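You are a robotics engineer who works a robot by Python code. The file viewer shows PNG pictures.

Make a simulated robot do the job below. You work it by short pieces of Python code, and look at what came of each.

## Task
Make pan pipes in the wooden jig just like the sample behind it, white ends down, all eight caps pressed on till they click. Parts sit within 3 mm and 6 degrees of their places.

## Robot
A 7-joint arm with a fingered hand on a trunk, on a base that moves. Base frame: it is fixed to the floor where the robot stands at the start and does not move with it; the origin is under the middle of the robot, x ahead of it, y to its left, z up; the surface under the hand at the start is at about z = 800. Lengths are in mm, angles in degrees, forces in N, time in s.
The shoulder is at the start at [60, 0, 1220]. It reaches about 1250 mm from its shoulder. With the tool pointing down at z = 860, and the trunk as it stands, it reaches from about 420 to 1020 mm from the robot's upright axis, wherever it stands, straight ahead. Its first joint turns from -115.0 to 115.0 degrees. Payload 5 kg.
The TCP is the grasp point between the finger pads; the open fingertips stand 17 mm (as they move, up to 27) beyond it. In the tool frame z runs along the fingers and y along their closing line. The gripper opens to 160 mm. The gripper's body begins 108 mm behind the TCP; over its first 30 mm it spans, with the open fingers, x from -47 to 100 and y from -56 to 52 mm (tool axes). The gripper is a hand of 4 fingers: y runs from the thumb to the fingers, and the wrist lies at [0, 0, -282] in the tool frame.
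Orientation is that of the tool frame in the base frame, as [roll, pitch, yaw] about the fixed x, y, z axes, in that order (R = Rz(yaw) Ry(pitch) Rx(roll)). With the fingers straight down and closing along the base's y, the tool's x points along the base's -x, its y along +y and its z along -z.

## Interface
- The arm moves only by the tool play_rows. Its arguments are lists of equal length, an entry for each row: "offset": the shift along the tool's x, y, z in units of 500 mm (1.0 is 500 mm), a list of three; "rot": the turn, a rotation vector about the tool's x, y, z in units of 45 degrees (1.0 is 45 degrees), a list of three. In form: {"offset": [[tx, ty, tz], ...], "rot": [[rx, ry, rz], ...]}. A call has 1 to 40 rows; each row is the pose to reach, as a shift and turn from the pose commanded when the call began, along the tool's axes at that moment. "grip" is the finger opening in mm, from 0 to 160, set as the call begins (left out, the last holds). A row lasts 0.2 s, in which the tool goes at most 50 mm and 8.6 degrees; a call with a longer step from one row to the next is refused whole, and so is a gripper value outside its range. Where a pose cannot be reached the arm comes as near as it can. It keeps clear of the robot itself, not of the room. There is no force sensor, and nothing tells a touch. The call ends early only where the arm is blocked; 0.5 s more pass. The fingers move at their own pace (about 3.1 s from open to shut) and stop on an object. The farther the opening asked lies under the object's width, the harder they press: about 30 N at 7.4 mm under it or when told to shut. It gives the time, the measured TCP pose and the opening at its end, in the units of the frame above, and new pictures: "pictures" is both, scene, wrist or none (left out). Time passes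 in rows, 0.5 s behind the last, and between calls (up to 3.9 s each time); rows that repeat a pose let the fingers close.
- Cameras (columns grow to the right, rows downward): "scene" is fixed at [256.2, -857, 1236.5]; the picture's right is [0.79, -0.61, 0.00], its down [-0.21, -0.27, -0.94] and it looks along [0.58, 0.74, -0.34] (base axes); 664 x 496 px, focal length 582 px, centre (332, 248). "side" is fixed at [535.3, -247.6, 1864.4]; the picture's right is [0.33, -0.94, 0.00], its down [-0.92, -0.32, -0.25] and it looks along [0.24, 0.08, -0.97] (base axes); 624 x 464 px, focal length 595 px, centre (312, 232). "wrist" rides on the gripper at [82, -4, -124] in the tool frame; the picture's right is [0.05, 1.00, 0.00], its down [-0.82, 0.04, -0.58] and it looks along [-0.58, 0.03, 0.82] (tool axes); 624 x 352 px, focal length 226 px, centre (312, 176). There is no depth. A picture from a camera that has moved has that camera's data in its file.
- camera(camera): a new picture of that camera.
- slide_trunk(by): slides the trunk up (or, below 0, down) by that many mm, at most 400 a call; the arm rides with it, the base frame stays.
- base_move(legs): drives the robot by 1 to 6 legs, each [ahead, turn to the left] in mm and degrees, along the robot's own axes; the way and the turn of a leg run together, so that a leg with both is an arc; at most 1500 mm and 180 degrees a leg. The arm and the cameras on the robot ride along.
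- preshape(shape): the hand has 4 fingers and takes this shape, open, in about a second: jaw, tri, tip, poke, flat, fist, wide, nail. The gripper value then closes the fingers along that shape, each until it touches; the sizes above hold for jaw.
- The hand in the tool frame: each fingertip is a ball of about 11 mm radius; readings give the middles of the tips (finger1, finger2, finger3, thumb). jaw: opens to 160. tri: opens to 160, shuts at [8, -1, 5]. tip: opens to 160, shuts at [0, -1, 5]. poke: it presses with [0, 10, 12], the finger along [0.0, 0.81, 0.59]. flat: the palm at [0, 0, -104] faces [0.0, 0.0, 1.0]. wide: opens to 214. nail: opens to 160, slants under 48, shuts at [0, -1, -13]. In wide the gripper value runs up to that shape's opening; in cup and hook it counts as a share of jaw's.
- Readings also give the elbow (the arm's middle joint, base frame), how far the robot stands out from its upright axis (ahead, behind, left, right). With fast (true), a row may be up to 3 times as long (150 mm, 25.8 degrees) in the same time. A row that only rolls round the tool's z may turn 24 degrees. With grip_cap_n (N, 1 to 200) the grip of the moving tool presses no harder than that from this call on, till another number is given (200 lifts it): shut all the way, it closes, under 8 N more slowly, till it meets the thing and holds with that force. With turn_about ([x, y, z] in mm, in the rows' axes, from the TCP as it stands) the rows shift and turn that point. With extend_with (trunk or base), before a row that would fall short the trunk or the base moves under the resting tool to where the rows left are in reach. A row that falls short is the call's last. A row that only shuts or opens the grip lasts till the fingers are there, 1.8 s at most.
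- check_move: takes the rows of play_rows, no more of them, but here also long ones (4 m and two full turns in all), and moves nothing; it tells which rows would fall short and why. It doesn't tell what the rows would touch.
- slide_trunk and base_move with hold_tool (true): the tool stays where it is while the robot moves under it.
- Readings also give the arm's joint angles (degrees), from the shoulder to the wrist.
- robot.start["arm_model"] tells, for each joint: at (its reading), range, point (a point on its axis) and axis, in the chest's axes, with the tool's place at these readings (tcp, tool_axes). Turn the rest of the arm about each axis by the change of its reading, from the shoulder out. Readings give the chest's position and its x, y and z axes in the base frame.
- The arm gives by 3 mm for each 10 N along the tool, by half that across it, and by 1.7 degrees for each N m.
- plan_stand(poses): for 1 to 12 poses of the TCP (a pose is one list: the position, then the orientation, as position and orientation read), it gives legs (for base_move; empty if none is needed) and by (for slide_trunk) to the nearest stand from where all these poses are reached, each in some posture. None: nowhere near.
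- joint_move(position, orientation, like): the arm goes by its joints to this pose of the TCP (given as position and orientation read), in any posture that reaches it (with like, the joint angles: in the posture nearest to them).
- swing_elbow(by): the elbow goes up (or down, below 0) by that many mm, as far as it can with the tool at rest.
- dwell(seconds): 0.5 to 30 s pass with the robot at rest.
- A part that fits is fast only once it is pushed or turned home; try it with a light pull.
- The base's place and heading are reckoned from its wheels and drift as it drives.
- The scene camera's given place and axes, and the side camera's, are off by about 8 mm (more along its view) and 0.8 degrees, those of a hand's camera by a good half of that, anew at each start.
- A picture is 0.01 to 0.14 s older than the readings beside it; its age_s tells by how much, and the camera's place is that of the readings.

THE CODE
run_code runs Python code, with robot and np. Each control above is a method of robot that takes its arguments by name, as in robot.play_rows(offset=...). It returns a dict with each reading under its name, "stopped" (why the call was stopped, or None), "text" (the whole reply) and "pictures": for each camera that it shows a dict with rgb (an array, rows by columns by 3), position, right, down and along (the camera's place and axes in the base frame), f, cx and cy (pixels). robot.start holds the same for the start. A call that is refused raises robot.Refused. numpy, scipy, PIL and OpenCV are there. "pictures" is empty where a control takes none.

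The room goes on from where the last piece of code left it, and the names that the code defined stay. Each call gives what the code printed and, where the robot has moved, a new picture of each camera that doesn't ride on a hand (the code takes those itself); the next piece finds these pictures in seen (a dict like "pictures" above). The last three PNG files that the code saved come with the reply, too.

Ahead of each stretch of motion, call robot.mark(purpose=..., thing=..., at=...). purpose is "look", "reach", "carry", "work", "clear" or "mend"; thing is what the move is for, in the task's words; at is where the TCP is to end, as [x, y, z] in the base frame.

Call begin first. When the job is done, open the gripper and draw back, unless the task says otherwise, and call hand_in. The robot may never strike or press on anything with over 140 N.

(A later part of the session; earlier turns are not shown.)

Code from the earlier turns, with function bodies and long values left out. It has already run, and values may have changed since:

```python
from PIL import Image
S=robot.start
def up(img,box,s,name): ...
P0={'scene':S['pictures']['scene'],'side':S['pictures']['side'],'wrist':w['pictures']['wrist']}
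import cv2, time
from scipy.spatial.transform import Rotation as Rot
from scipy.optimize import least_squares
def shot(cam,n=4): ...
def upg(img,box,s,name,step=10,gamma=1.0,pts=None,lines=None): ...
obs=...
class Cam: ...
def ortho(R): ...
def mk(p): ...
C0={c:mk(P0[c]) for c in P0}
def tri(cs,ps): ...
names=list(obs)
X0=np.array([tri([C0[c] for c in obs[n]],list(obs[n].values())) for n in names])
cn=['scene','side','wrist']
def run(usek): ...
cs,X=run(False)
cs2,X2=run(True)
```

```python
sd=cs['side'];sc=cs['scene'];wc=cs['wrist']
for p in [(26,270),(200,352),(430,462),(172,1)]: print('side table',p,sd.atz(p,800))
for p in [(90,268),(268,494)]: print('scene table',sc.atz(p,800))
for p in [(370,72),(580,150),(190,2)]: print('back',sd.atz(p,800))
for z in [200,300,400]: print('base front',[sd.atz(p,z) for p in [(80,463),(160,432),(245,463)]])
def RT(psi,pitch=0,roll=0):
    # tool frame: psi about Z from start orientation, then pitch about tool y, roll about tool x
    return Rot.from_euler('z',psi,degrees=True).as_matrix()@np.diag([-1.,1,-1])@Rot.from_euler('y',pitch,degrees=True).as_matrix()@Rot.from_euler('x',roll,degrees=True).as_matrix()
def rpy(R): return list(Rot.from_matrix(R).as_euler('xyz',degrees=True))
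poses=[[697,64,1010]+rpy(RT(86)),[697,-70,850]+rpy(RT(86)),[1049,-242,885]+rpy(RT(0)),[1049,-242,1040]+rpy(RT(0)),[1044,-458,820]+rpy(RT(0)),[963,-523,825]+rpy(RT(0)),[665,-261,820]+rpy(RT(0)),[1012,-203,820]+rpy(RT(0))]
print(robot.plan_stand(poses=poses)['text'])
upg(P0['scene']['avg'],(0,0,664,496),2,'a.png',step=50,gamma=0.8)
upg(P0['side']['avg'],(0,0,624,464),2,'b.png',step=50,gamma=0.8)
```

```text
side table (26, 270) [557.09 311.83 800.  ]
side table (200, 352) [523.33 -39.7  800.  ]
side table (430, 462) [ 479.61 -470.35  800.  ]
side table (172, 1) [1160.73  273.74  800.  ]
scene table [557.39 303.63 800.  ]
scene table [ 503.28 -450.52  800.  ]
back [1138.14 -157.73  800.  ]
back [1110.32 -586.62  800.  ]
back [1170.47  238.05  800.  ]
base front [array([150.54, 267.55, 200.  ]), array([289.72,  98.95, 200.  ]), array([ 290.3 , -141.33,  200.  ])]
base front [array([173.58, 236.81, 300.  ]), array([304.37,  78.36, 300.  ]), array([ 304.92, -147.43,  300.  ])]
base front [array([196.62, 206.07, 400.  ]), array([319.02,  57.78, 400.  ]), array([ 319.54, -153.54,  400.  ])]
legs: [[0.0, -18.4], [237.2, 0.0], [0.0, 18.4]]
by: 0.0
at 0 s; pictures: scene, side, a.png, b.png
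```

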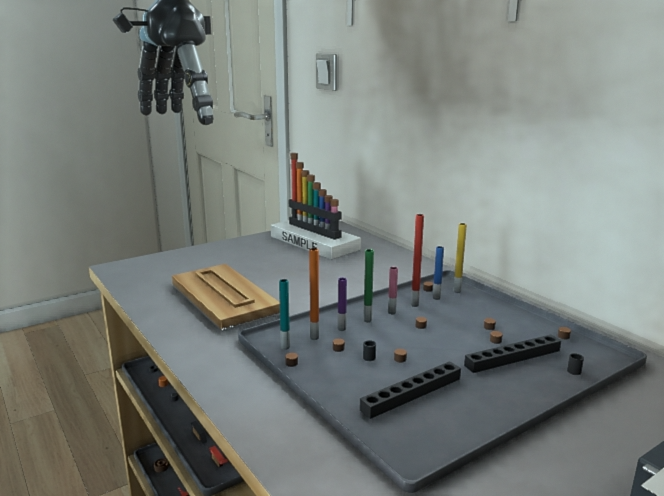

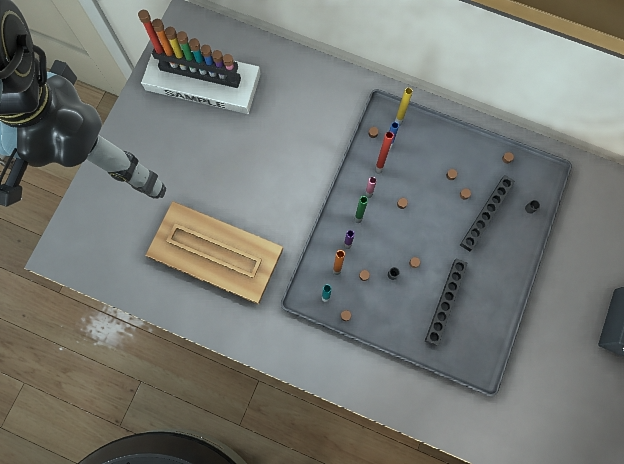

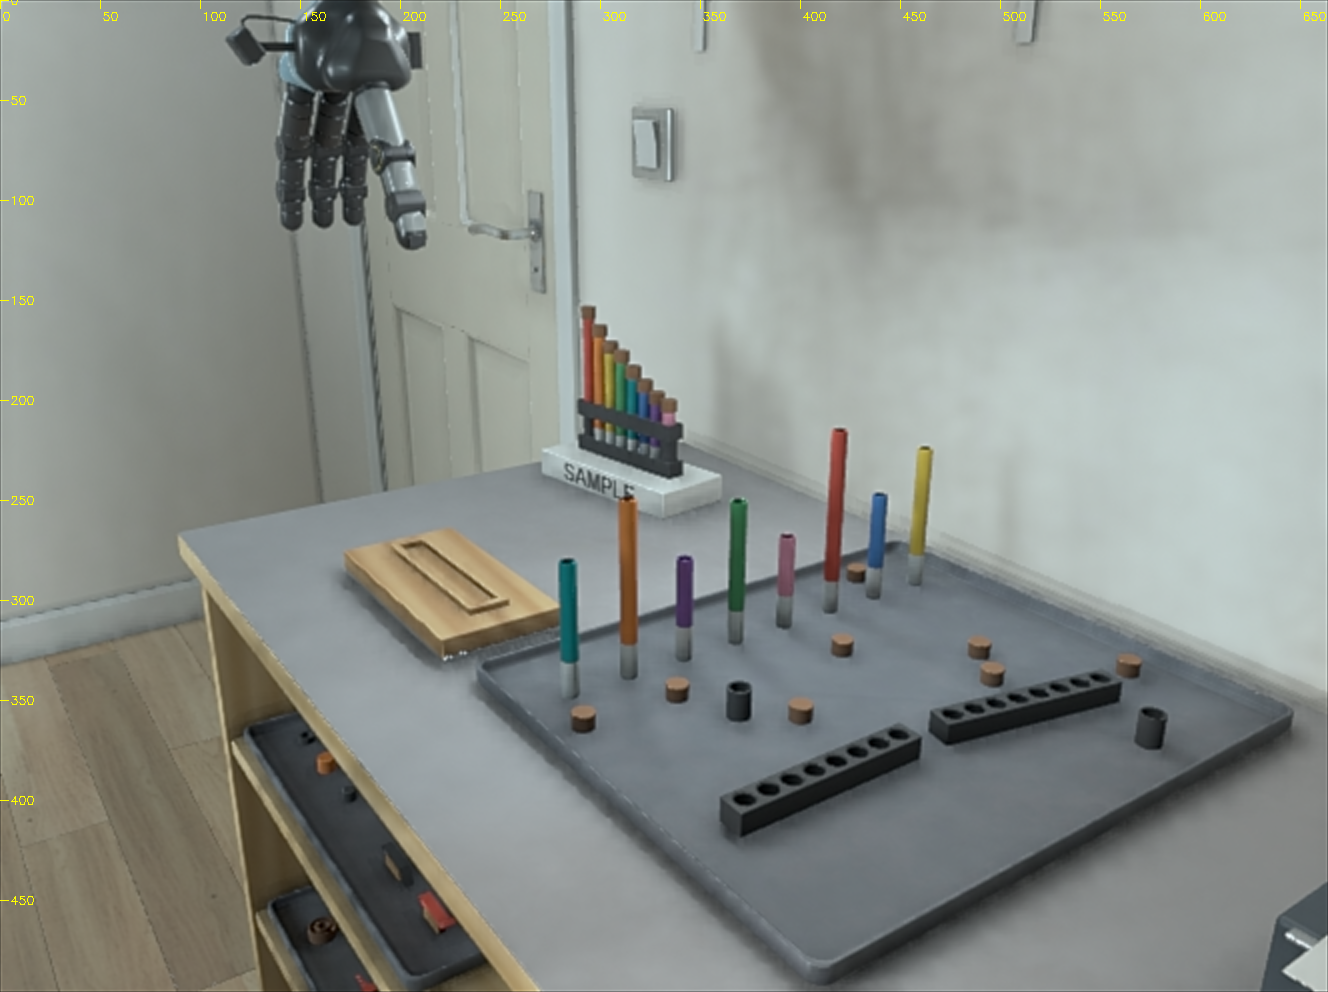

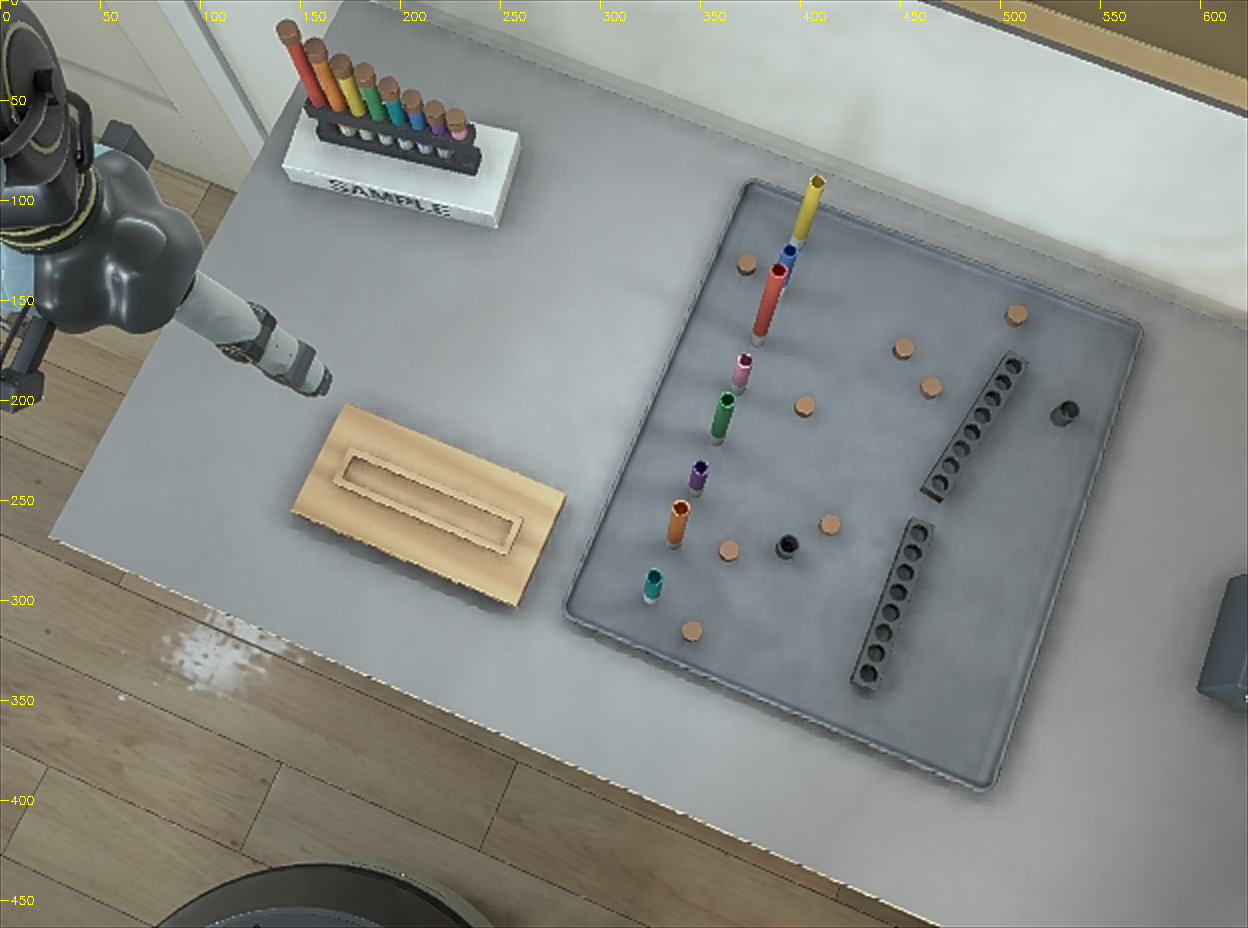

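```python
AM=S['arm_model']
q0=np.array(AM['at']);JP=np.array(AM['point']);JA=np.array(AM['axis']);JA/=np.linalg.norm(JA,axis=1)[:,None];JR=np.array(AM['range'])
T0p=np.array(AM['tcp']);T0R=ortho(np.array(AM['tool_axes']).T)
def fk(q,elb=False):
    R=np.eye(3);t=np.zeros(3);e=None
    for i in range(7):
        Ri=Rot.from_rotvec(JA[i]*np.radians(q[i]-q0[i])).as_matrix()
        t=t+R@(JP[i]-Ri@JP[i]);R=R@Ri
        if i==3: e=R@JP[3]+t
    if elb: return e
    return R@T0p+t,R@T0R
def ik(p,R,base=(0,0,0),zc=1220,qs=None):
    Rb=Rot.from_euler('z',base[2],degrees=True).as_matrix()
    pl=Rb.T@(np.array(p,float)-[base[0],base[1],zc]);Rl=Rb.T@R
    qs=q0 if qs is None else qs
    def f(q):
        a,b=fk(q);return np.r_[a-pl,Rot.from_matrix(Rl.T@b).as_rotvec()*300,(q-qs)*0.003]
    o=least_squares(f,np.clip(qs,JR[:,0]+1,JR[:,1]-1),bounds=(JR[:,0],JR[:,1]))
    return o.x,np.linalg.norm(o.fun[:6])
keys={'jigR_hi':([701,64,1010],86),'jigP':([692,-70,870],86),'jigRlo':([701,64,870],86),'yel':([1049,-242,885],0),'yelhi':([1049,-242,990],0),'c8':([1044,-458,820],-20),'s2':([963,-523,825],-20),'c1':([665,-261,820],0),'c5':([1012,-203,820],0)}
for base in [(140,-60,-25),(140,-120,-40),(135,-180,-53)]:
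    print(base)
    for k,(p,psi) in keys.items():
        q,e=ik(p,RT(psi),base);print(' ',k,q.round(0),round(e,1))
print(robot.plan_stand(poses=poses[:3])['text'])
print(robot.plan_stand(poses=poses[:2])['text'])
```

```text
(140, -60, -25)
  jigR_hi [   1.   35.   52.  123.  -43.   42. -121.] 0.0
  jigP [   4.   44.   35.  128.  -62.   27. -119.] 0.0
  jigRlo [ -11.   46.   37.  123.  -59.   30. -108.] 0.0
  yel [ -3.  66.  23.  61. -26.  57. -87.] 0.0
  yelhi [ -3.  60.  25.  61. -24.  64. -88.] 0.0
  c8 [  5.  80.  20.  38. -22.  64. -86.] 0.0
  s2 [ 13.  72.  20.  55. -23.  56. -89.] 0.0
  c1 [  5.  45.  10. 126. -36.  12. -76.] 0.0
  c5 [ -5.  67.  22.  70. -28.  48. -82.] 0.0
(140, -120, -40)
  jigR_hi [ -21.   39.   53.  119.  -45.   45. -114.] 0.0
  jigP [ -17.   47.   39.  125.  -63.   31. -110.] 0.0
  jigRlo [ -31.   50.   40.  119.  -60.   35. -102.] 0.0
  yel [-22.  67.  25.  62. -28.  57. -81.] 0.0
  yelhi [-21.  60.  27.  62. -26.  64. -82.] 0.0
  c8 [-13.  77.  21.  46. -24.  60. -80.] 0.0
  s2 [ -4.  69.  22.  62. -26.  52. -81.] 0.0
  c1 [-20.  44.   9. 127. -35.  11. -69.] 0.0
  c5 [-24.  67.  24.  70. -30.  49. -76.] 0.0
(135, -180, -53)
  jigR_hi [ -42.   43.   53.  112.  -46.   49. -109.] 0.0
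  jigP [ -35.   50.   42.  121.  -63.   35. -105.] 0.0
  jigRlo [ -49.   53.   43.  112.  -58.   39. -100.] 0.0
  yel [-40.  68.  27.  59. -29.  59. -76.] 0.0
  yelhi [-39.  62.  29.  59. -28.  66. -77.] 0.0
  c8 [-29.  76.  23.  49. -26.  59. -74.] 0.0
  s2 [-21.  68.  23.  66. -28.  51. -75.] 0.0
  c1 [-41.  44.   9. 127. -35.  11. -61.] 0.0
  c5 [-41.  69.  26.  67. -31.  51. -71.] 0.0
legs: [[0.0, -18.4], [237.2, 0.0], [0.0, 18.4]]
by: 0.0
legs: []
by: 0.0
at 0 s; pictures: scene, side
```

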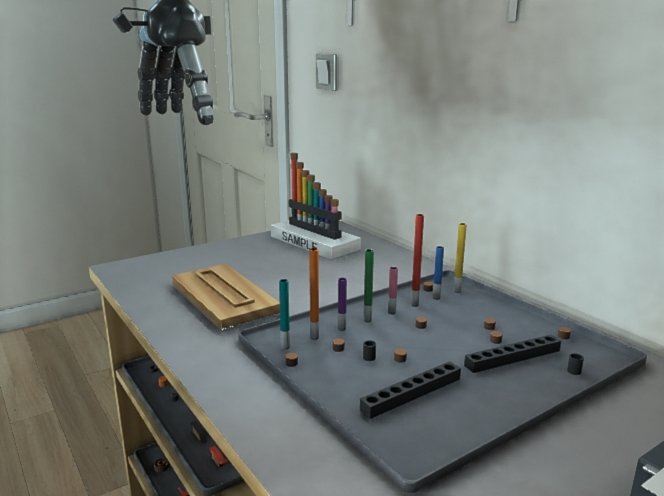

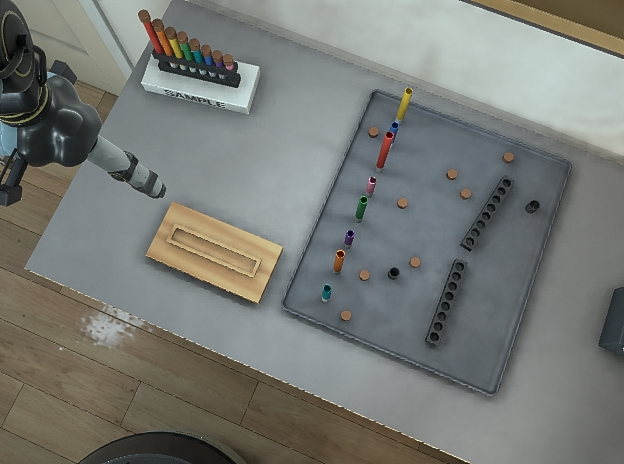

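```python
robot.mark(purpose='reach',thing='lower bar',at=[766,-435,1122])
r=robot.base_move(legs=[[0,-38],[165,0]])
print(r['text'])
W1,_=shot('wrist',8)
print({a:b for a,b in W1.items() if a not in('rgb','avg','allpos')})
upg(W1['avg'],(0,0,624,352),2,'a.png',step=50,gamma=0.8)
```

```text
time_s: 3.7
position: [758.4, -455.0, 1123.2]
orientation: [180.0, 0.0, 140.5]
finger_gap: 159.9
shape: jaw
fingertips: [[30.0, 90.3, 5.8], [0.4, 89.8, 5.9], [-30.5, 89.3, 5.4], [0.4, -92.9, 4.2]]
joint angles: [8.2, 29.0, 25.9, 100.0, -15.0, 54.5, -66.4]
elbow: [378.3, -336.4, 1638.9]
trunk travel left (down, up): [-575.0, 415.0]
robot x, y, heading: [132.8, -102.6, -39.3]
stands out: [771.0, 310.0, 350.0, 350.0]
chest position: [131.2, -106.0, 1220.0]
chest axes: [[0.7718, -0.6358, 0.0001], [0.6358, 0.7718, -0.0001], [-0.0001, 0.0002, 1.0]]
{'position': array([ 693. , -406.4, 1244.6]), 'right': array([0.6, 0.8, 0. ]), 'down': array([ 0.65, -0.49,  0.58]), 'along': array([ 0.46, -0.34, -0.82]), 'f': 226.2, 'cx': 312.0, 'cy': 176.0, 'age_s': 0.032, 'sd': 1.8259844779968262}
at 4 s; pictures: scene, side, a.png
```

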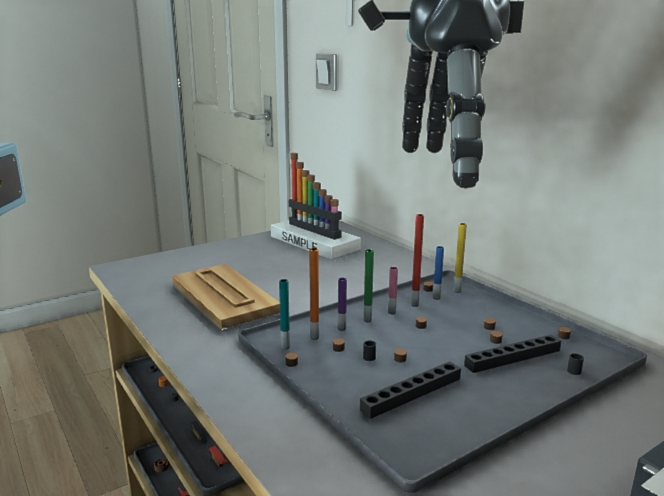

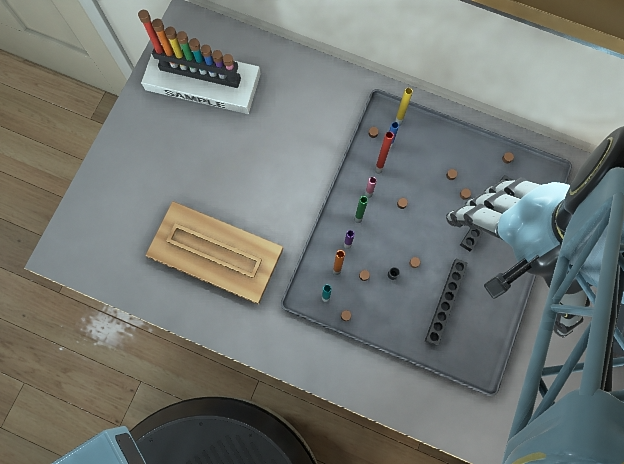

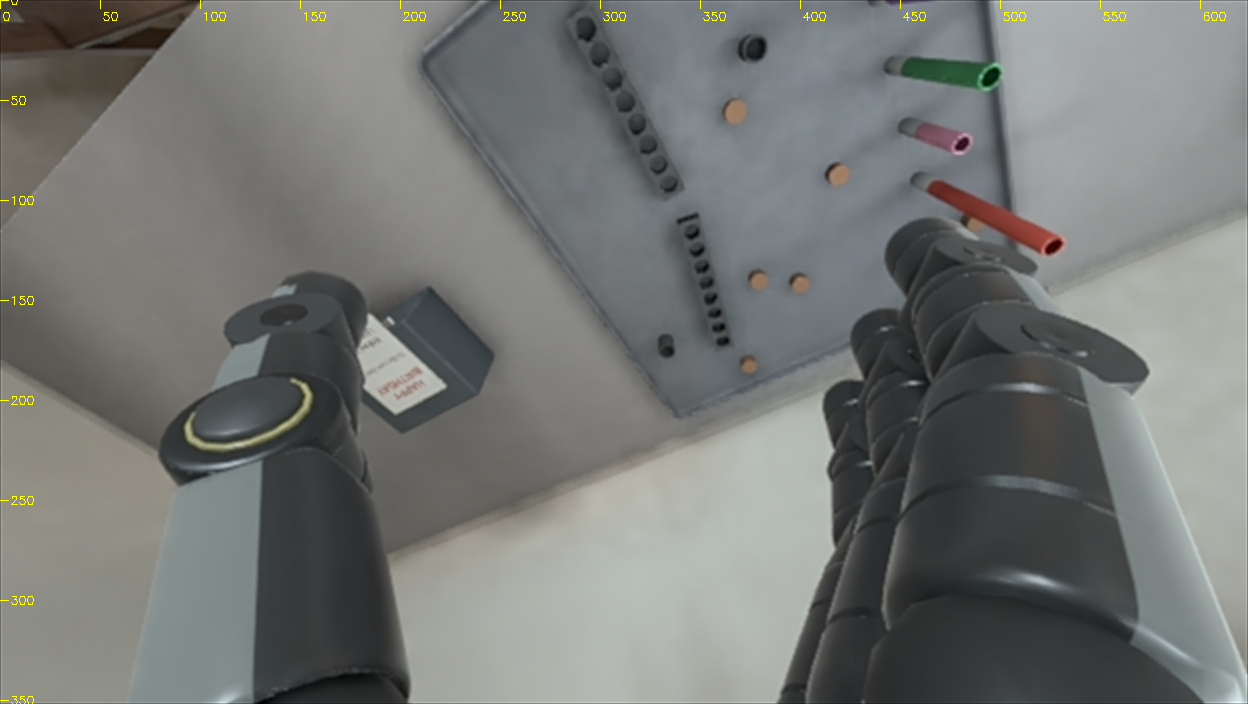

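```python
from scipy.ndimage import map_coordinates, gaussian_filter
Z=np.array([0,0,1.])
def unit(v): v=np.asarray(v,float); return v/np.linalg.norm(v,axis=-1,keepdims=True)
def Rz(a): return Rot.from_euler('z',a,degrees=True).as_matrix()
def e_line(a,b,n,m=0.06):
    a=np.asarray(a,float);b=np.asarray(b,float);t=np.linspace(m,1-m,n)[:,None]
    return a+t*(b-a),np.repeat([unit(b-a)],n,0)
def frame_to(c,ax,cp):
    ax=unit(ax);v=cp-c;u=v-(v@ax)*ax;d=np.linalg.norm(u);u=u/d
    return u,np.cross(ax,u),d
def e_circ(c,r,cp,n,ax=Z,a0=-180,a1=180):
    # angle 0 points to the camera
    c=np.asarray(c,float);u,v,d=frame_to(c,ax,cp);t=np.radians(a0+(a1-a0)*(np.arange(n)+.5)/n)[:,None]
    return c+r*(np.cos(t)*u+np.sin(t)*v),-np.sin(t)*u+np.cos(t)*v
def e_sil(a,b,r,cp,n,m=0.08):
    a=np.asarray(a,float);b=np.asarray(b,float);u,v,d=frame_to(a,b-a,cp);c=min(r/d,0.99);s=np.sqrt(1-c*c)
    return cat([e_line(a+r*(c*u+k*s*v),b+r*(c*u+k*s*v),n,m) for k in(1,-1)])
def e_rect(c,R,L,W,nl,nw,sides=(0,1,2,3)):
    P=[np.asarray(c)+R@np.array([sx*L/2,sy*W/2,0]) for sx,sy in[(-1,-1),(1,-1),(1,1),(-1,1)]]
    return cat([e_line(P[i],P[(i+1)%4],nl if i%2==0 else nw,0.03 if i%2==0 else 0.15) for i in sides])
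def cat(l): return np.vstack([a for a,b in l]),np.vstack([b for a,b in l])
def occluded(Xs,cp,solids,eps=0.6):
    D=cp-Xs;L=np.linalg.norm(D,axis=1);D=D/L[:,None];occ=np.zeros(len(Xs),bool)
    for s in solids:
        if s[0]=='box':
            _,c,R,h=s;o=(Xs-c)@R;d=D@R;d=np.where(abs(d)<1e-9,1e-9,d);h=np.array(h)-0.15
            t1=(-h-o)/d;t2=(h-o)/d;tn=np.minimum(t1,t2).max(1);tf=np.maximum(t1,t2).min(1)
        else:
            _,a,b,r=s;a=np.array(a,float);ax=np.array(b)-a;H=np.linalg.norm(ax);ax=ax/H;r=r-0.15
            o=Xs-a;oz=o@ax;dz=D@ax;dz=np.where(abs(dz)<1e-9,1e-9,dz);op=o-oz[:,None]*ax;dp=D-dz[:,None]*ax
            A=(dp**2).sum(1)+1e-12;B=(op*dp).sum(1);Cc=(op**2).sum(1)-r*r;ds=B*B-A*Cc;sq=np.sqrt(np.maximum(ds,0))
            t1=(0.15-oz)/dz;t2=(H-0.15-oz)/dz
            tn=np.maximum((-B-sq)/A,np.minimum(t1,t2));tf=np.where(ds>0,np.minimum((-B+sq)/A,np.maximum(t1,t2)),-1e9)
        occ|=(tf>np.maximum(tn,0))&(tf>0)&(tn<L)
    return occ
def prep(p):
    if 'sm' not in p: p['sm']=gaussian_filter(np.sqrt(np.maximum(p['avg'],0)/255)*255,(0.5,0.5,0))
    return p['sm']
def search(sm,pp,nn,rad):
    s=np.arange(-rad-1,rad+1.01,0.25);tt=np.c_[-nn[:,1],nn[:,0]]
    prof=0
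    for k in(-0.7,0,0.7):
        q=pp[:,None,:]+s[None,:,None]*nn[:,None,:]+k*tt[:,None,:]-0.5
        prof=prof+np.stack([map_coordinates(sm[...,c],[q[...,1],q[...,0]],order=1,mode='nearest') for c in range(3)],-1)/3
    g=np.sqrt(((prof[:,4:]-prof[:,:-4])**2).mean(-1));s=s[2:-2]
    pk=np.zeros_like(g,bool);pk[:,1:-1]=(g[:,1:-1]>=g[:,:-2])&(g[:,1:-1]>g[:,2:])
    sc_=np.where(pk,g*np.exp(-s**2/(2*(0.7*rad)**2)),0);i=np.clip(sc_.argmax(1),1,len(s)-2);j=np.arange(len(i))
    a,b,c=g[j,i-1],g[j,i],g[j,i+1];off=np.clip(0.5*(a-c)/np.minimum(a-2*b+c,-1e-6),-1,1)
    return pp+(s[i]+0.25*off)[:,None]*nn,np.where(sc_.max(1)>0,b,0)
def fit(par,free,views,model,camf,prior=None,rads=(3,2,1.5,1.2),gmin=2.5,g0=10,verbose=True,extra=None):
    # par: dict name->array ; views: dict name->picture ; model(par,view,campos)->(X,T,solids); camf(par,view)->Cam
    par={k:np.array(v,float) for k,v in par.items()};prior=prior or {}
    sz=[par[k].size for k in free];ix=np.cumsum([0]+sz)
    def un(x):
        p=dict(par)
        for k,a,b in zip(free,ix[:-1],ix[1:]): p[k]=x[a:b].reshape(par[k].shape)
        return p
    x=np.concatenate([par[k].ravel() for k in free])
    for rad in rads:
        p=un(x);M={}
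        for v,pic in views.items():
            c=camf(p,v);Xs,T,sol=model(p,v,c.pos);pp=c.proj(Xs);t=unit(c.proj(Xs+0.1*T)-pp+1e-12);nn=np.c_[-t[:,1],t[:,0]]
            H,W=pic['avg'].shape[:2]
            ok=(pp[:,0]>3)&(pp[:,0]<W-3)&(pp[:,1]>3)&(pp[:,1]<H-3)&((Xs-c.pos)@c.R[:,2]>10)&~occluded(Xs,c.pos,sol)
            if pic.get('mask') is not None:
                ok&=~pic['mask'][np.clip(pp[:,1].astype(int),0,H-1),np.clip(pp[:,0].astype(int),0,W-1)]
            idx=np.where(ok)[0]
            if len(idx)==0: continue
            tg,g=search(prep(pic),pp[idx],nn[idx],rad);k=g>gmin
            M[v]=(idx[k],tg[k],nn[idx][k],np.minimum(1,g[k]/g0))
        def res(x,parts=False):
            p=un(x);r={}
            for v,(idx,tg,nn,wt) in M.items():
                c=camf(p,v);Xs=model(p,v,c.pos)[0][idx];r[v]=((c.proj(Xs)-tg)*nn).sum(1)*(1 if parts else wt/0.35)
            if parts: return r
            r=np.concatenate(list(r.values()));r=np.sign(r)*np.sqrt(np.log1p(r*r))
            pr=[((p[k]-np.asarray(m))/np.asarray(s)).ravel() for k,(m,s) in prior.items() if k in free]
            if extra: pr.append(np.ravel(extra(p)))
            return np.concatenate([r]+pr)
        o=least_squares(res,x,x_scale='jac',max_nfev=12);x=o.x
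    p=un(x);rr=res(x,True)
    try: sdv=un(np.sqrt(np.diag(np.linalg.inv(o.jac.T@o.jac))))
    except Exception: sdv=None
    if verbose: print({v:(len(a),round(float(np.median(abs(a))),2)) for v,a in rr.items() if len(a)})
    p['_M']=M;p['_sd']=sdv
    return p
def clean(p): return {k:v for k,v in p.items() if k[0]!='_'}
def show(p,v,pic,model,camf,box,s,name,gamma=0.7,step=20):
    c=camf(p,v);Xs,T,sol=model(p,v,c.pos);ok=~occluded(Xs,c.pos,sol)&((Xs-c.pos)@c.R[:,2]>10)
    pp=c.proj(Xs[ok]);pp=pp[(abs(pp)<2000).all(1)]
    return upg(pic['avg'],box,s,name,step=step,gamma=gamma,pts=pp)
TN=['red','orange','yellow','green','teal','blue','purple','pink']
def m_tube(b,ax,L,r,cp,n=10,top=True,band=None):
    b=np.asarray(b,float);t=b+ax*L;l=[e_sil(b,t,r,cp,n),e_circ(b,r,cp,5,ax,-65,65)]
    if top: l.append(e_circ(t,r,cp,5,ax,110,250))
    if band is not None: l.append(e_circ(b+ax*band,r,cp,5,ax,-60,60))
    return l,[('cyl',b,t,r)]
def m_cyl(b,ax,h,r,cp,ri=None,n=12):
    b=np.asarray(b,float);t=b+ax*h;l=[e_sil(b,t,r,cp,3,0.25),e_circ(b,r,cp,n//2,ax,-70,70),e_circ(t,r,cp,n,ax)]
    if ri: l.append(e_circ(t,ri,cp,n,ax))
    return l,[('cyl',b,t,r)]
def m_bar(c,R,D,cp,holes=range(8),nh=12,bottom=True):
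    # c: centre of the underside; D=L,W,H,pitch,rh
    L,W,H,pt,rh=D;c=np.asarray(c,float);t=c+R[:,2]*H
    l=[e_rect(t,R,L,W,20,4)]+([e_rect(c,R,L,W,20,4)] if bottom else [])+[e_circ(t+R[:,0]*pt*(i-3.5),rh,cp,nh,R[:,2]) for i in holes]
    return l,[('box',c+R[:,2]*H/2,R,[L/2,W/2,H/2])]
def m_jig(j,zj,JD,inner=True):
    # JD: plate L,W, rim height, inner L,W, outer L,W
    R=Rz(j[2]);c=np.array([j[0],j[1],float(zj)]);t=c+Z*JD[2]
    l=[e_rect(c,R,JD[0],JD[1],24,10),e_rect(t,R,JD[5],JD[6],20,4)]+([e_rect(t,R,JD[3],JD[4],20,4)] if inner else [])
    return l,[]
def m_all(p,v,cp):
    l=[];s=[];z0=float(p['z0'])
    def add(a): l.extend(a[0]);s.extend(a[1])
    for i in range(8): add(m_tube([*p['txy'][i],z0],Z,p['tL'][i],float(p['rt']),cp,band=float(p['band'])))
    for i in range(8): add(m_cyl([*p['cxy'][i],z0],Z,p['cap'][0],p['cap'][1],cp))
    for i in range(2): add(m_cyl([*p['sxy'][i],z0],Z,p['sp'][0],p['sp'][1],cp))
    for i in range(2): add(m_bar([*p['bar'][i][:2],z0],Rz(p['bar'][i][2]),p['BD'],cp))
    add(m_jig(p['jig'],p['zj'],p['JD']))
    return (*cat(l),s)
def polymask(polys):
    m=np.zeros((352,624),np.uint8)
    for q in polys: cv2.fillPoly(m,[np.array(q,np.int32)],1)
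    return m>0
mopen=polymask([[(60,352),(76,215),(110,155),(140,132),(172,134),(188,155),(190,240),(210,352)],[(385,352),(408,195),(422,155),(440,115),(465,104),(520,125),(578,180),(624,330),(624,352)]])
P0['wrist']['mask']=mopen;W1['mask']=mopen
def camA(p,v):
    if v in('scene','side'): return C0[v].mod(p['d'+v])
    c=(C0['wrist'] if v=='w0' else CW1).mod(p['dw'])
    if v=='w1':
        d=p['drift'];R=Rz(d[3]);c=Cam(R@(c.pos-[758,-455,0])+[758,-455,0]+d[:3],R@c.R,c.f,c.cx,c.cy)
    return c
CW1=mk(W1)
def bp(a,b): return [*(X[a][:2]+X[b][:2])/2,np.degrees(np.arctan2(*(X[b]-X[a])[1::-1]))]
G=dict(dscene=[4.434,-3.513,-8.302,0.022,0.73,0.048],dside=[-5.405,1.798,4.426,0.033,0.094,0.209],dw=[-0.118,-0.227,1.647,-0.209,-0.098,-0.215],drift=[0,0,0,0],
 z0=803.7,txy=[X[n][:2] for n in TN],tL=[X[n][2]-803.7 for n in TN],rt=6.9,band=30,cxy=[X['c%d'%i][:2] for i in range(1,9)],cap=[12.8,9.2],sxy=[X['s1'][:2],X['s2'][:2]],sp=[24.7,9.3],
 bar=[bp('b1a','b1b'),bp('b2a','b2b')],BD=[156,22,18,19.1,7.8],jig=[696.8,-3,86.2],zj=822.4,JD=[220.5,109.5,7,157,24,170.5,36.5])
G={k:np.array(v,float) for k,v in G.items()}
# coarse drift from points
pw={'green':(494.5,38),'pink':(481,71.5),'red':(526,122.5),'c3':(367.5,55.5),'c4':(419.5,87.5),'c6':(400,142),'c7':(379.5,140),'c8':(374.5,183),'s1':(377,24)}
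o=least_squares(lambda d:np.concatenate([camA({**G,'drift':d},'w1').proj(X[n])-q for n,q in pw.items()]),np.zeros(4));print(o.x,o.fun.std());G['drift']=o.x
VA={'scene':P0['scene'],'side':P0['side'],'w0':P0['wrist'],'w1':W1}
PRI={'dscene':(0,[5,5,9,.5,.5,.5]),'dside':(0,[5,5,9,.5,.5,.5]),'dw':(0,[2.7,2.7,4,.3,.3,.3]),'drift':(0,[10,10,0.7,1.5])}
t=time.time()
G1=fit(G,list(G),VA,m_all,camA,PRI,rads=(2,1.3,1.0));print(time.time()-t)
for k in G: print(k,G1[k].round(2).tolist())
show(G1,'w1',W1,m_all,camA,(270,0,550,200),5,'a.png')
show(G1,'scene',P0['scene'],m_all,camA,(160,200,600,430),3.5,'b.png')
```

```text
[ 3.55 16.71 -1.15  1.12] 0.24896851600642003
{'scene': (994, 0.19), 'side': (991, 0.22), 'w0': (676, 0.19), 'w1': (553, 0.22)}
124.74336767196655
dscene [3.7, -1.76, -10.01, 0.15, 0.59, 0.05]
dside [-4.31, -2.52, 1.92, -0.39, -0.0, 0.23]
dw [-0.24, -1.56, -0.32, 0.1, -0.22, -0.23]
drift [3.27, 12.96, -0.33, 1.65]
z0 806.48
txy [[939.21, -235.69], [731.18, -222.23], [1042.79, -242.67], [835.29, -228.91], [679.31, -218.79], [990.75, -239.51], [783.32, -225.43], [887.0, -232.66]]
tL [161.38, 145.19, 129.06, 120.96, 107.02, 95.64, 84.23, 80.59]
rt 6.48
band 29.93
cxy [[660.85, -262.2], [739.19, -271.3], [790.57, -349.72], [890.02, -296.78], [1007.01, -203.83], [973.42, -367.48], [944.94, -401.36], [1039.87, -458.24]]
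cap [11.86, 8.57]
sxy [[757.62, -319.36], [958.67, -523.52]]
sp [22.45, 8.77]
bar [[740.85, -422.12, -3.75], [921.81, -448.89, -15.19]]
BD [155.98, 22.01, 16.66, 19.04, 6.89]
jig [692.37, -3.79, 85.99]
zj 824.23
JD [220.1, 110.12, 6.52, 158.42, 24.22, 169.93, 35.65]
at 4 s; pictures: a.png, b.png
```

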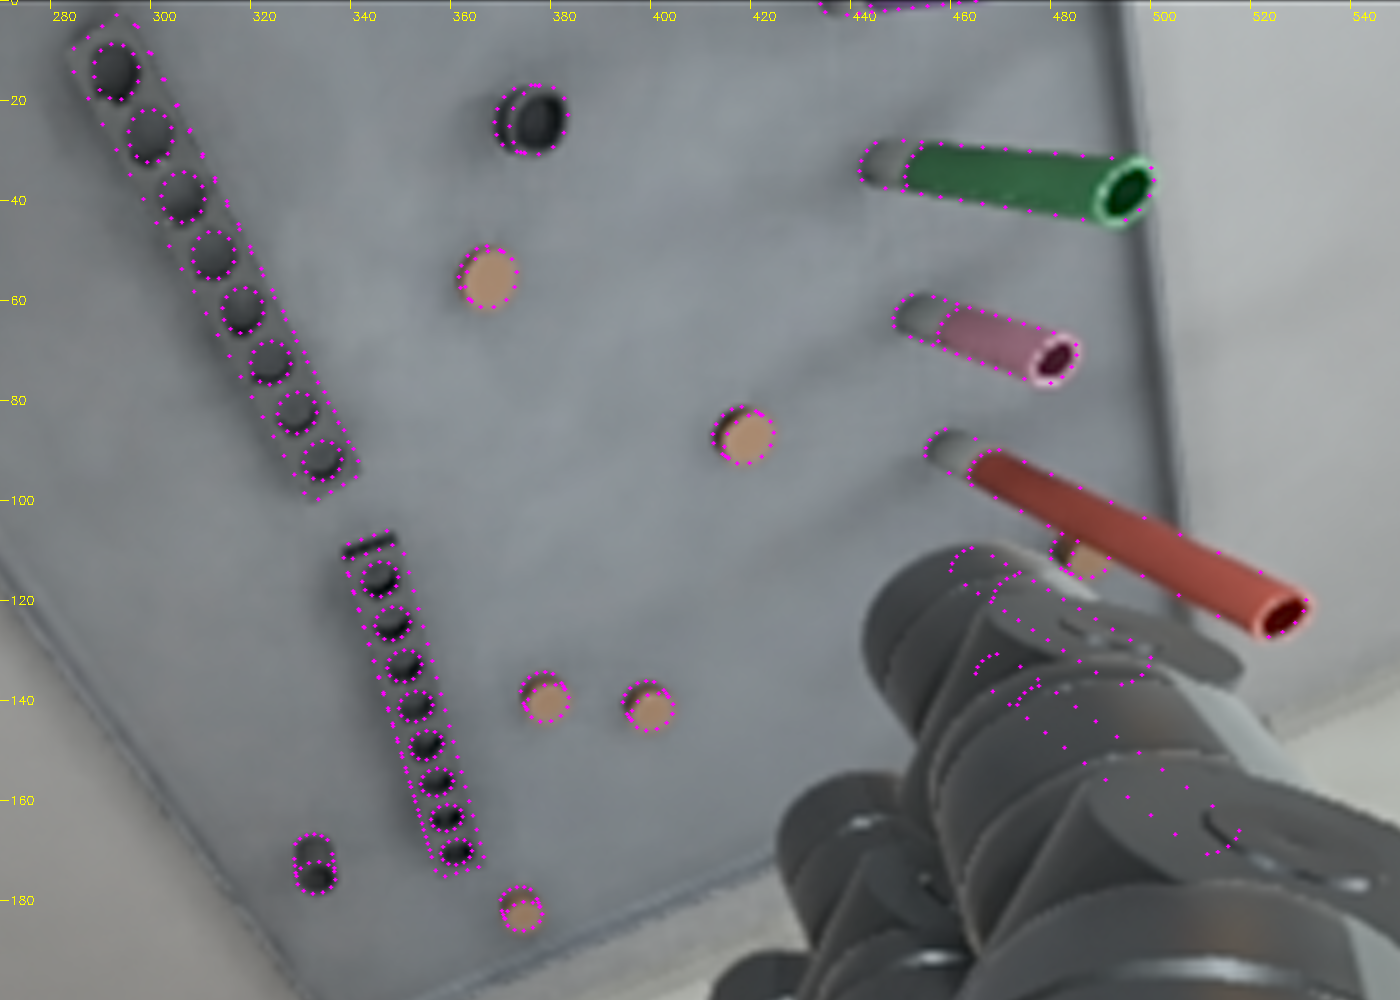

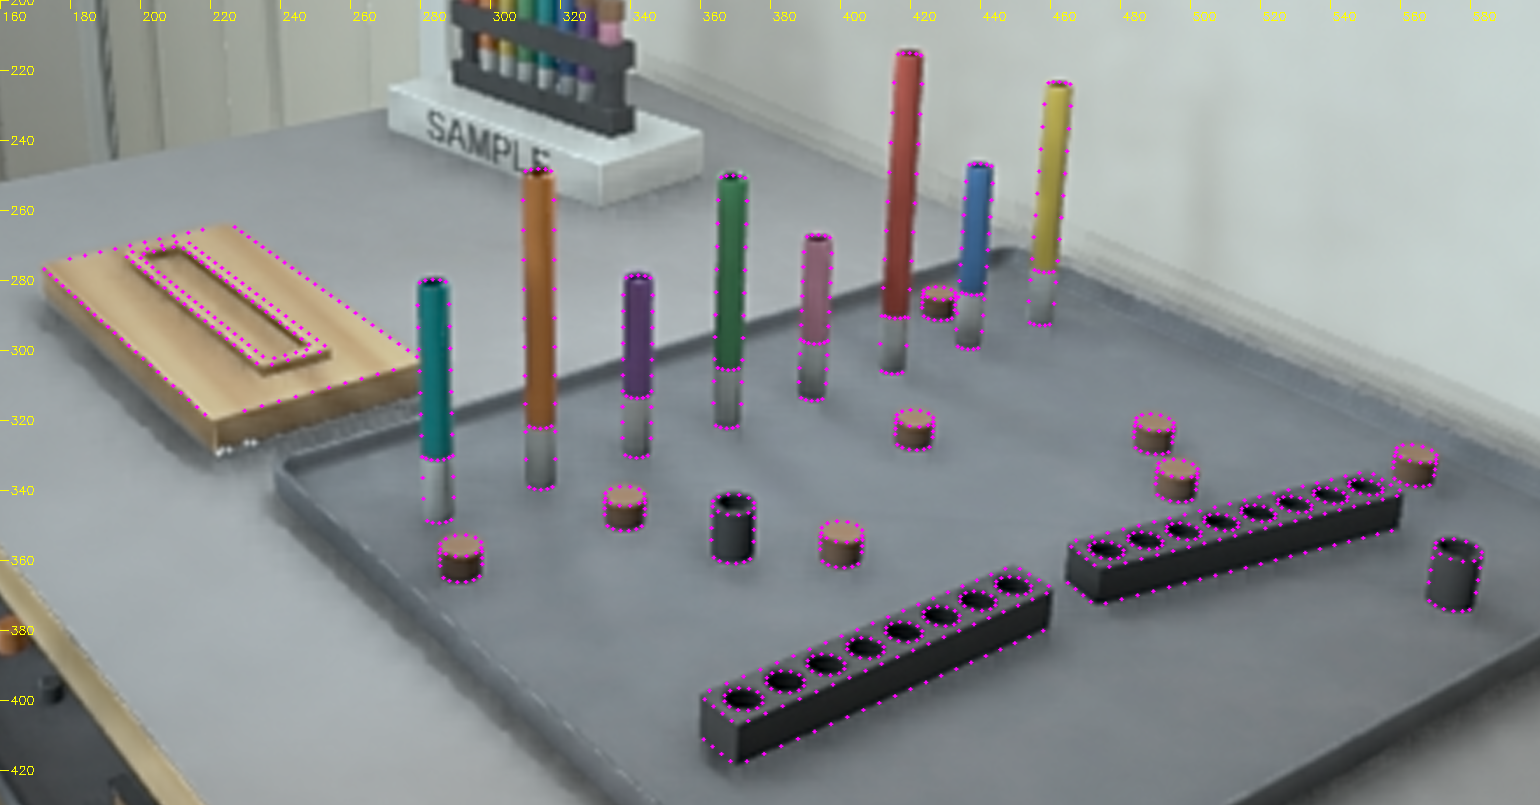

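```python
d=G1['drift'];Rd=Rz(d[3]);o_=np.array([758,-455,0.])
def w2c(P): return Rd.T@(np.asarray(P,float)-o_-d[:3])+o_
def cam_w2c(c): return Cam(w2c(c.pos),Rd.T@c.R,c.f,c.cx,c.cy)
CF={v:cam_w2c(camA(G1,v)) for v in('scene','side')}
CW0=cam_w2c(camA(G1,'w0'))
K=clean(G1);K={k:np.array(v) for k,v in K.items()}
z0w=float(G1['z0'])
for k in('txy','cxy','sxy'): K[k]=np.array([w2c([*q,z0w])[:2] for q in G1[k]])
K['bar']=np.array([[*w2c([*b[:2],z0w])[:2],b[2]-d[3]] for b in G1['bar']])
K['jig']=np.array([*w2c([*G1['jig'][:2],z0w])[:2],G1['jig'][2]-d[3]]);K['z0']=G1['z0']-d[2];K['zj']=G1['zj']-d[2]
print({k:K[k].round(1).tolist() for k in('txy','cxy','sxy','bar','jig','z0','zj')})
# nominal mount from the start
RTC=T0R.T@C0['wrist'].R; PTC=np.array([82,-3.6,-124.])
def tool_from_cam(pic):
    c=mk(pic);R=c.R@RTC.T;return c.pos-R@PTC,R
def Rof(r): return Rot.from_euler('xyz',r['orientation'],degrees=True).as_matrix()
def rv(R): return np.degrees(Rot.from_matrix(R).as_rotvec())
pc,Rc=tool_from_cam(W1);print(pc,rpy(Rc))
CMD={'p':pc.copy(),'R':Rc.copy()}
LOG=[]
def plan(wps,vmax=42,wmax=8.0,blend=30,acc=14,v0=None):
    # wps: list of (p,R[,speed limit of the leg that ends here[,blend]])
    P=[CMD['p']]+[np.array(w[0],float) for w in wps];Rs=[CMD['R']]+[w[1] for w in wps]
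    V=[vmax]+[(w[2] if len(w)>2 and w[2] else vmax) for w in wps];Bl=[0]+[(w[3] if len(w)>3 else blend) for w in wps]
    kk=vmax/wmax
    Q=[np.r_[p,rv(CMD['R'].T@R)*kk] for p,R in zip(P,Rs)]
    pts=[Q[0]];vs=[V[1]]
    def seg(a,b,v):
        n=max(1,int(np.linalg.norm(b-a)/0.5))
        for t in np.linspace(0,1,n+1)[1:]: pts.append(a+t*(b-a));vs.append(v)
    for i in range(1,len(Q)):
        if i==len(Q)-1: seg(pts[-1],Q[i],V[i]);break
        l0=np.linalg.norm(Q[i]-Q[i-1]);l1=np.linalg.norm(Q[i+1]-Q[i]);b=min(Bl[i],0.5*l0,0.5*l1)
        a=Q[i]-(Q[i]-Q[i-1])/max(l0,1e-9)*b;c=Q[i]+(Q[i+1]-Q[i])/max(l1,1e-9)*b
        seg(pts[-1],a,V[i])
        for t in np.linspace(0,1,int(4*b)+2)[1:]: pts.append((1-t)**2*a+2*t*(1-t)*Q[i]+t*t*c);vs.append(V[i] if t<.5 else V[i+1])
    pts=np.array(pts);dd=np.diff(pts,axis=0);ds=np.maximum(np.linalg.norm(dd[:,:3],axis=1),np.linalg.norm(dd[:,3:],axis=1))+1e-9
    v=np.array(vs,float);v[0]=min(v[0],3);v[-1]=min(v[-1],2)
    for i in range(1,len(v)): v[i]=min(v[i],np.sqrt(v[i-1]**2+2*acc*ds[i-1]))
    for i in range(len(v)-2,-1,-1): v[i]=min(v[i],np.sqrt(v[i+1]**2+2*acc*ds[i]))
    T=np.r_[0,np.cumsum(ds/(0.5*(v[1:]+v[:-1])))];n=max(1,int(np.ceil(T[-1])))
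    rows=np.array([np.interp(np.arange(1,n+1)*T[-1]/n,T,pts[:,k]) for k in range(6)]).T
    return ((rows[:,:3]-CMD['p'])@CMD['R']/500).tolist(),(rows[:,3:]/kk/45).tolist(),P[-1],Rs[-1]
def report(r,pic=None):
    s='t=%.1f gap=%.1f stopped=%s | cmd %s | read-cmd %s %s'%(r['time_s'],r['finger_gap'],r['stopped'],CMD['p'],np.array(r['position'])-CMD['p'],rv(Rof(r)@CMD['R'].T))
    if pic is not None:
        p,R=tool_from_cam(pic);s+=' | cam-cmd %s %s'%(p-CMD['p'],rv(R@CMD['R'].T))
    print(s);print('  tips',r['fingertips'],'q',r['joint angles'],'chest',r['chest position'])
def go(wps,grip=None,cap=None,look=6,hold=0,check=True,**kw):
    off,rot,p,R=plan(wps,**kw);off+=[off[-1]]*hold;rot+=[rot[-1]]*hold
    assert len(off)<=40,len(off)
    a={}
    if grip is not None: a['grip']=grip
    if cap is not None: a['grip_cap_n']=cap
    r=robot.play_rows(offset=off,rot=rot,**a)
    CMD['p']=np.array(p,float);CMD['R']=R
    if r['stopped']: print('STOPPED',r['text'])
    pic=None
    if look:
        pic,_=shot('wrist',look);pic['cmd']=(CMD['p'].copy(),CMD['R'].copy());pic['r']=r
    LOG.append((CMD['p'].copy(),CMD['R'].copy(),r,None if pic is None else tool_from_cam(pic)))
    print('rows',len(off),end=' ');report(r,pic)
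    return pic if look else r
def chk(wps,**kw):
    off,rot,p,R=plan(wps,**kw);print(len(off),robot.check_move(offset=off,rot=rot)['text'])
b=K['bar'][0];tgt=[b[0],b[1],880]
chk([(tgt,RT(b[2]))])
robot.mark(purpose='reach',thing='lower bar',at=[b[0],b[1],826])
W2=go([([b[0],b[1],930],RT(b[2])),(tgt,RT(b[2]))],grip=50)
upg(W2['avg'],(0,0,624,352),2,'a.png',step=50,gamma=0.7)
```

```text
{'txy': [[941.8, -253.9], [734.3, -234.4], [1045.1, -263.8], [838.1, -244.1], [682.5, -229.5], [993.2, -259.2], [786.3, -239.1], [889.7, -249.3]], 'cxy': [[662.8, -272.3], [740.8, -283.7], [789.9, -363.6], [890.9, -313.5], [1010.5, -224.0], [972.2, -386.6], [942.8, -419.6], [1036.0, -479.2]], 'sxy': [[757.9, -332.3], [953.0, -542.1]], 'bar': [[738.2, -434.5, -5.4], [918.3, -466.5, -16.8]], 'jig': [701.8, -15.0, 84.3], 'z0': 806.8, 'zj': 824.6}
[ 758.77 -455.76 1120.7 ] [np.float64(179.93549153313208), np.float64(0.06770235764636973), np.float64(140.5028313558246)]
9 every row is in reach
fingertips at the last pose, as now bent (base frame): [[716.0, -341.0, 875.0], [746.0, -344.0, 875.0], [775.0, -347.0, 875.0], [728.0, -525.0, 877.0]]
rows 9 t=6.0 gap=55.9 stopped=None | cmd [ 738.16 -434.5   880.  ] | read-cmd [-1.76  1.6   0.8 ] [ 0.32  0.17 -0.1 ] | cam-cmd [-0.38  1.47 -0.34] [ 0.15  0.09 -0.01]
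  tips [[29.6, 35.3, 6.3], [0.3, 35.7, 6.2], [-29.0, 36.4, 5.6], [-0.1, -42.6, 3.6]] q [6.2, 46.6, 23.6, 108.3, -32.9, 32.1, -84.7] chest [131.3, -105.8, 1220.0]
at 6 s; pictures: scene, side, a.png
```

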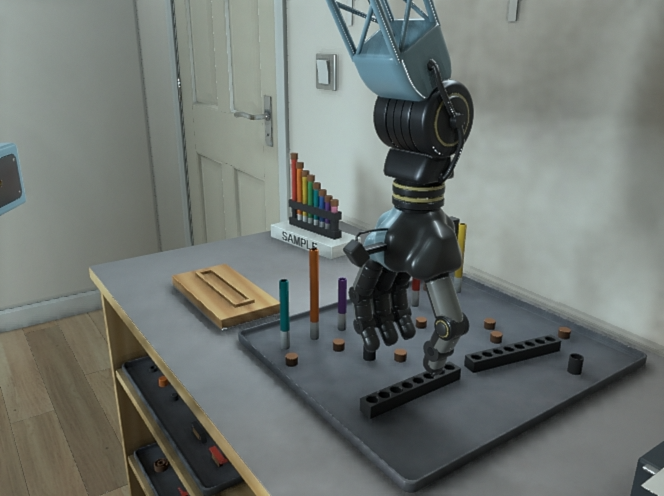

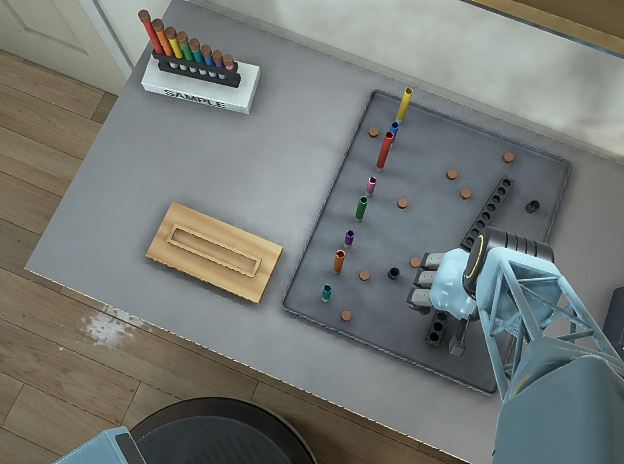

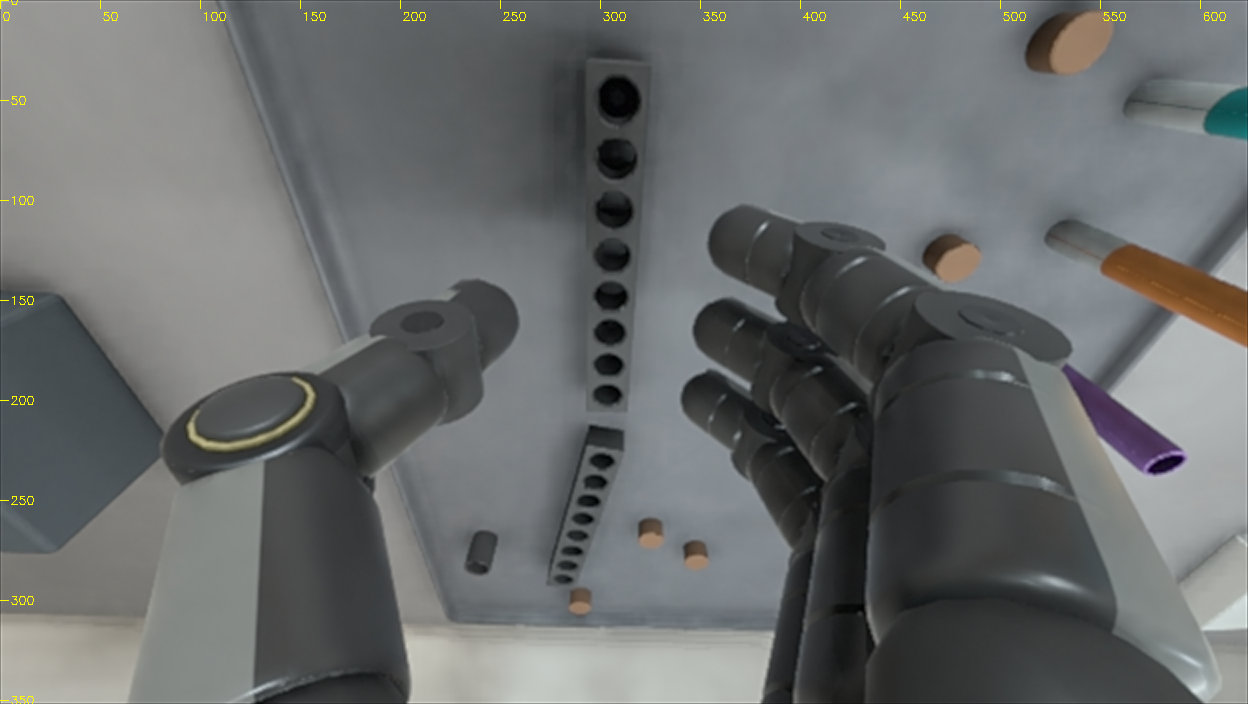

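```python
_cache={}
def memo(f):
    def g(*a,**k):
        key=(f.__name__,)+tuple(np.asarray(x,float).tobytes() if x is not None else None for x in a)+tuple((n,None if x is None else np.asarray(x,float).tobytes()) for n,x in k.items())
        if key not in _cache:
            if len(_cache)>20000: _cache.clear()
            l,s=f(*a,**k);_cache[key]=([cat(l)],s)
        return _cache[key]
    return g
def cross(a,b): return np.array([a[1]*b[2]-a[2]*b[1],a[2]*b[0]-a[0]*b[2],a[0]*b[1]-a[1]*b[0]])
def frame_to(c,ax,cp):
    ax=ax/np.sqrt(ax@ax);v=cp-c;u=v-(v@ax)*ax;d=np.sqrt(u@u);u=u/d
    return u,cross(ax,u),d
def Rz(a):
    c,s=np.cos(np.radians(a)),np.sin(np.radians(a));return np.array([[c,-s,0],[s,c,0],[0,0,1.]])
m_tube=memo(m_tube);m_cyl=memo(m_cyl);m_bar=memo(m_bar);m_jig=memo(m_jig)
CT=Cam(PTC,RTC,226.2,312,176)   # nominal wrist camera in the tool frame
def e_ball(c,r,cp,n,a0,a1):
    # silhouette; angle 0 = tool -y side, 90 = tool +x side (picture up)
    c=np.asarray(c,float);v=cp-c;d=np.linalg.norm(v);v=v/d;cc=c+v*r*r/d;rr=r*np.sqrt(1-r*r/d/d)
    u=np.array([0,-1.,0]);u=unit(u-(u@v)*v);w_=cross(v,u)
    if w_[0]<0:w_=-w_
    t=np.radians(np.linspace(a0,a1,n))[:,None];return cc+rr*(np.cos(t)*u+np.sin(t)*w_),-np.sin(t)*u+np.cos(t)*w_
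print(robot.check_move(offset=[[0,0,0]],rot=[[0,0,0]])['text'])
tips0=[[30,90,6.2],[0,90,6.2],[-30,90,6.2],[0.2,-92.9,4.2]]
tips2=[[30,35,6.],[0,35,6.],[-30,35,6.],[0,-37,4.]]
for pic,tp,nm,box in[(W1,tips0,'a.png',(130,95,500,225)),(W2,tips2,'b.png',(200,90,420,225))]:
    pts=np.vstack([CT.proj(e_ball(t,11,PTC,36,0,350)[0]) for t in tp])
    upg(pic['avg'],box,1400/(box[2]-box[0]),nm,step=20,gamma=0.6,pts=pts)
upg(W2['avg'],(270,20,350,140),10,'c.png',gamma=0.5)
```

```text
every row is in reach
fingertips at the last pose, as now bent (base frame): [[711.0, -395.0, 875.0], [740.0, -398.0, 875.0], [770.0, -401.0, 875.0], [733.0, -476.0, 877.0]]
at 6 s; pictures: scene, side, a.png, b.png, c.png
```

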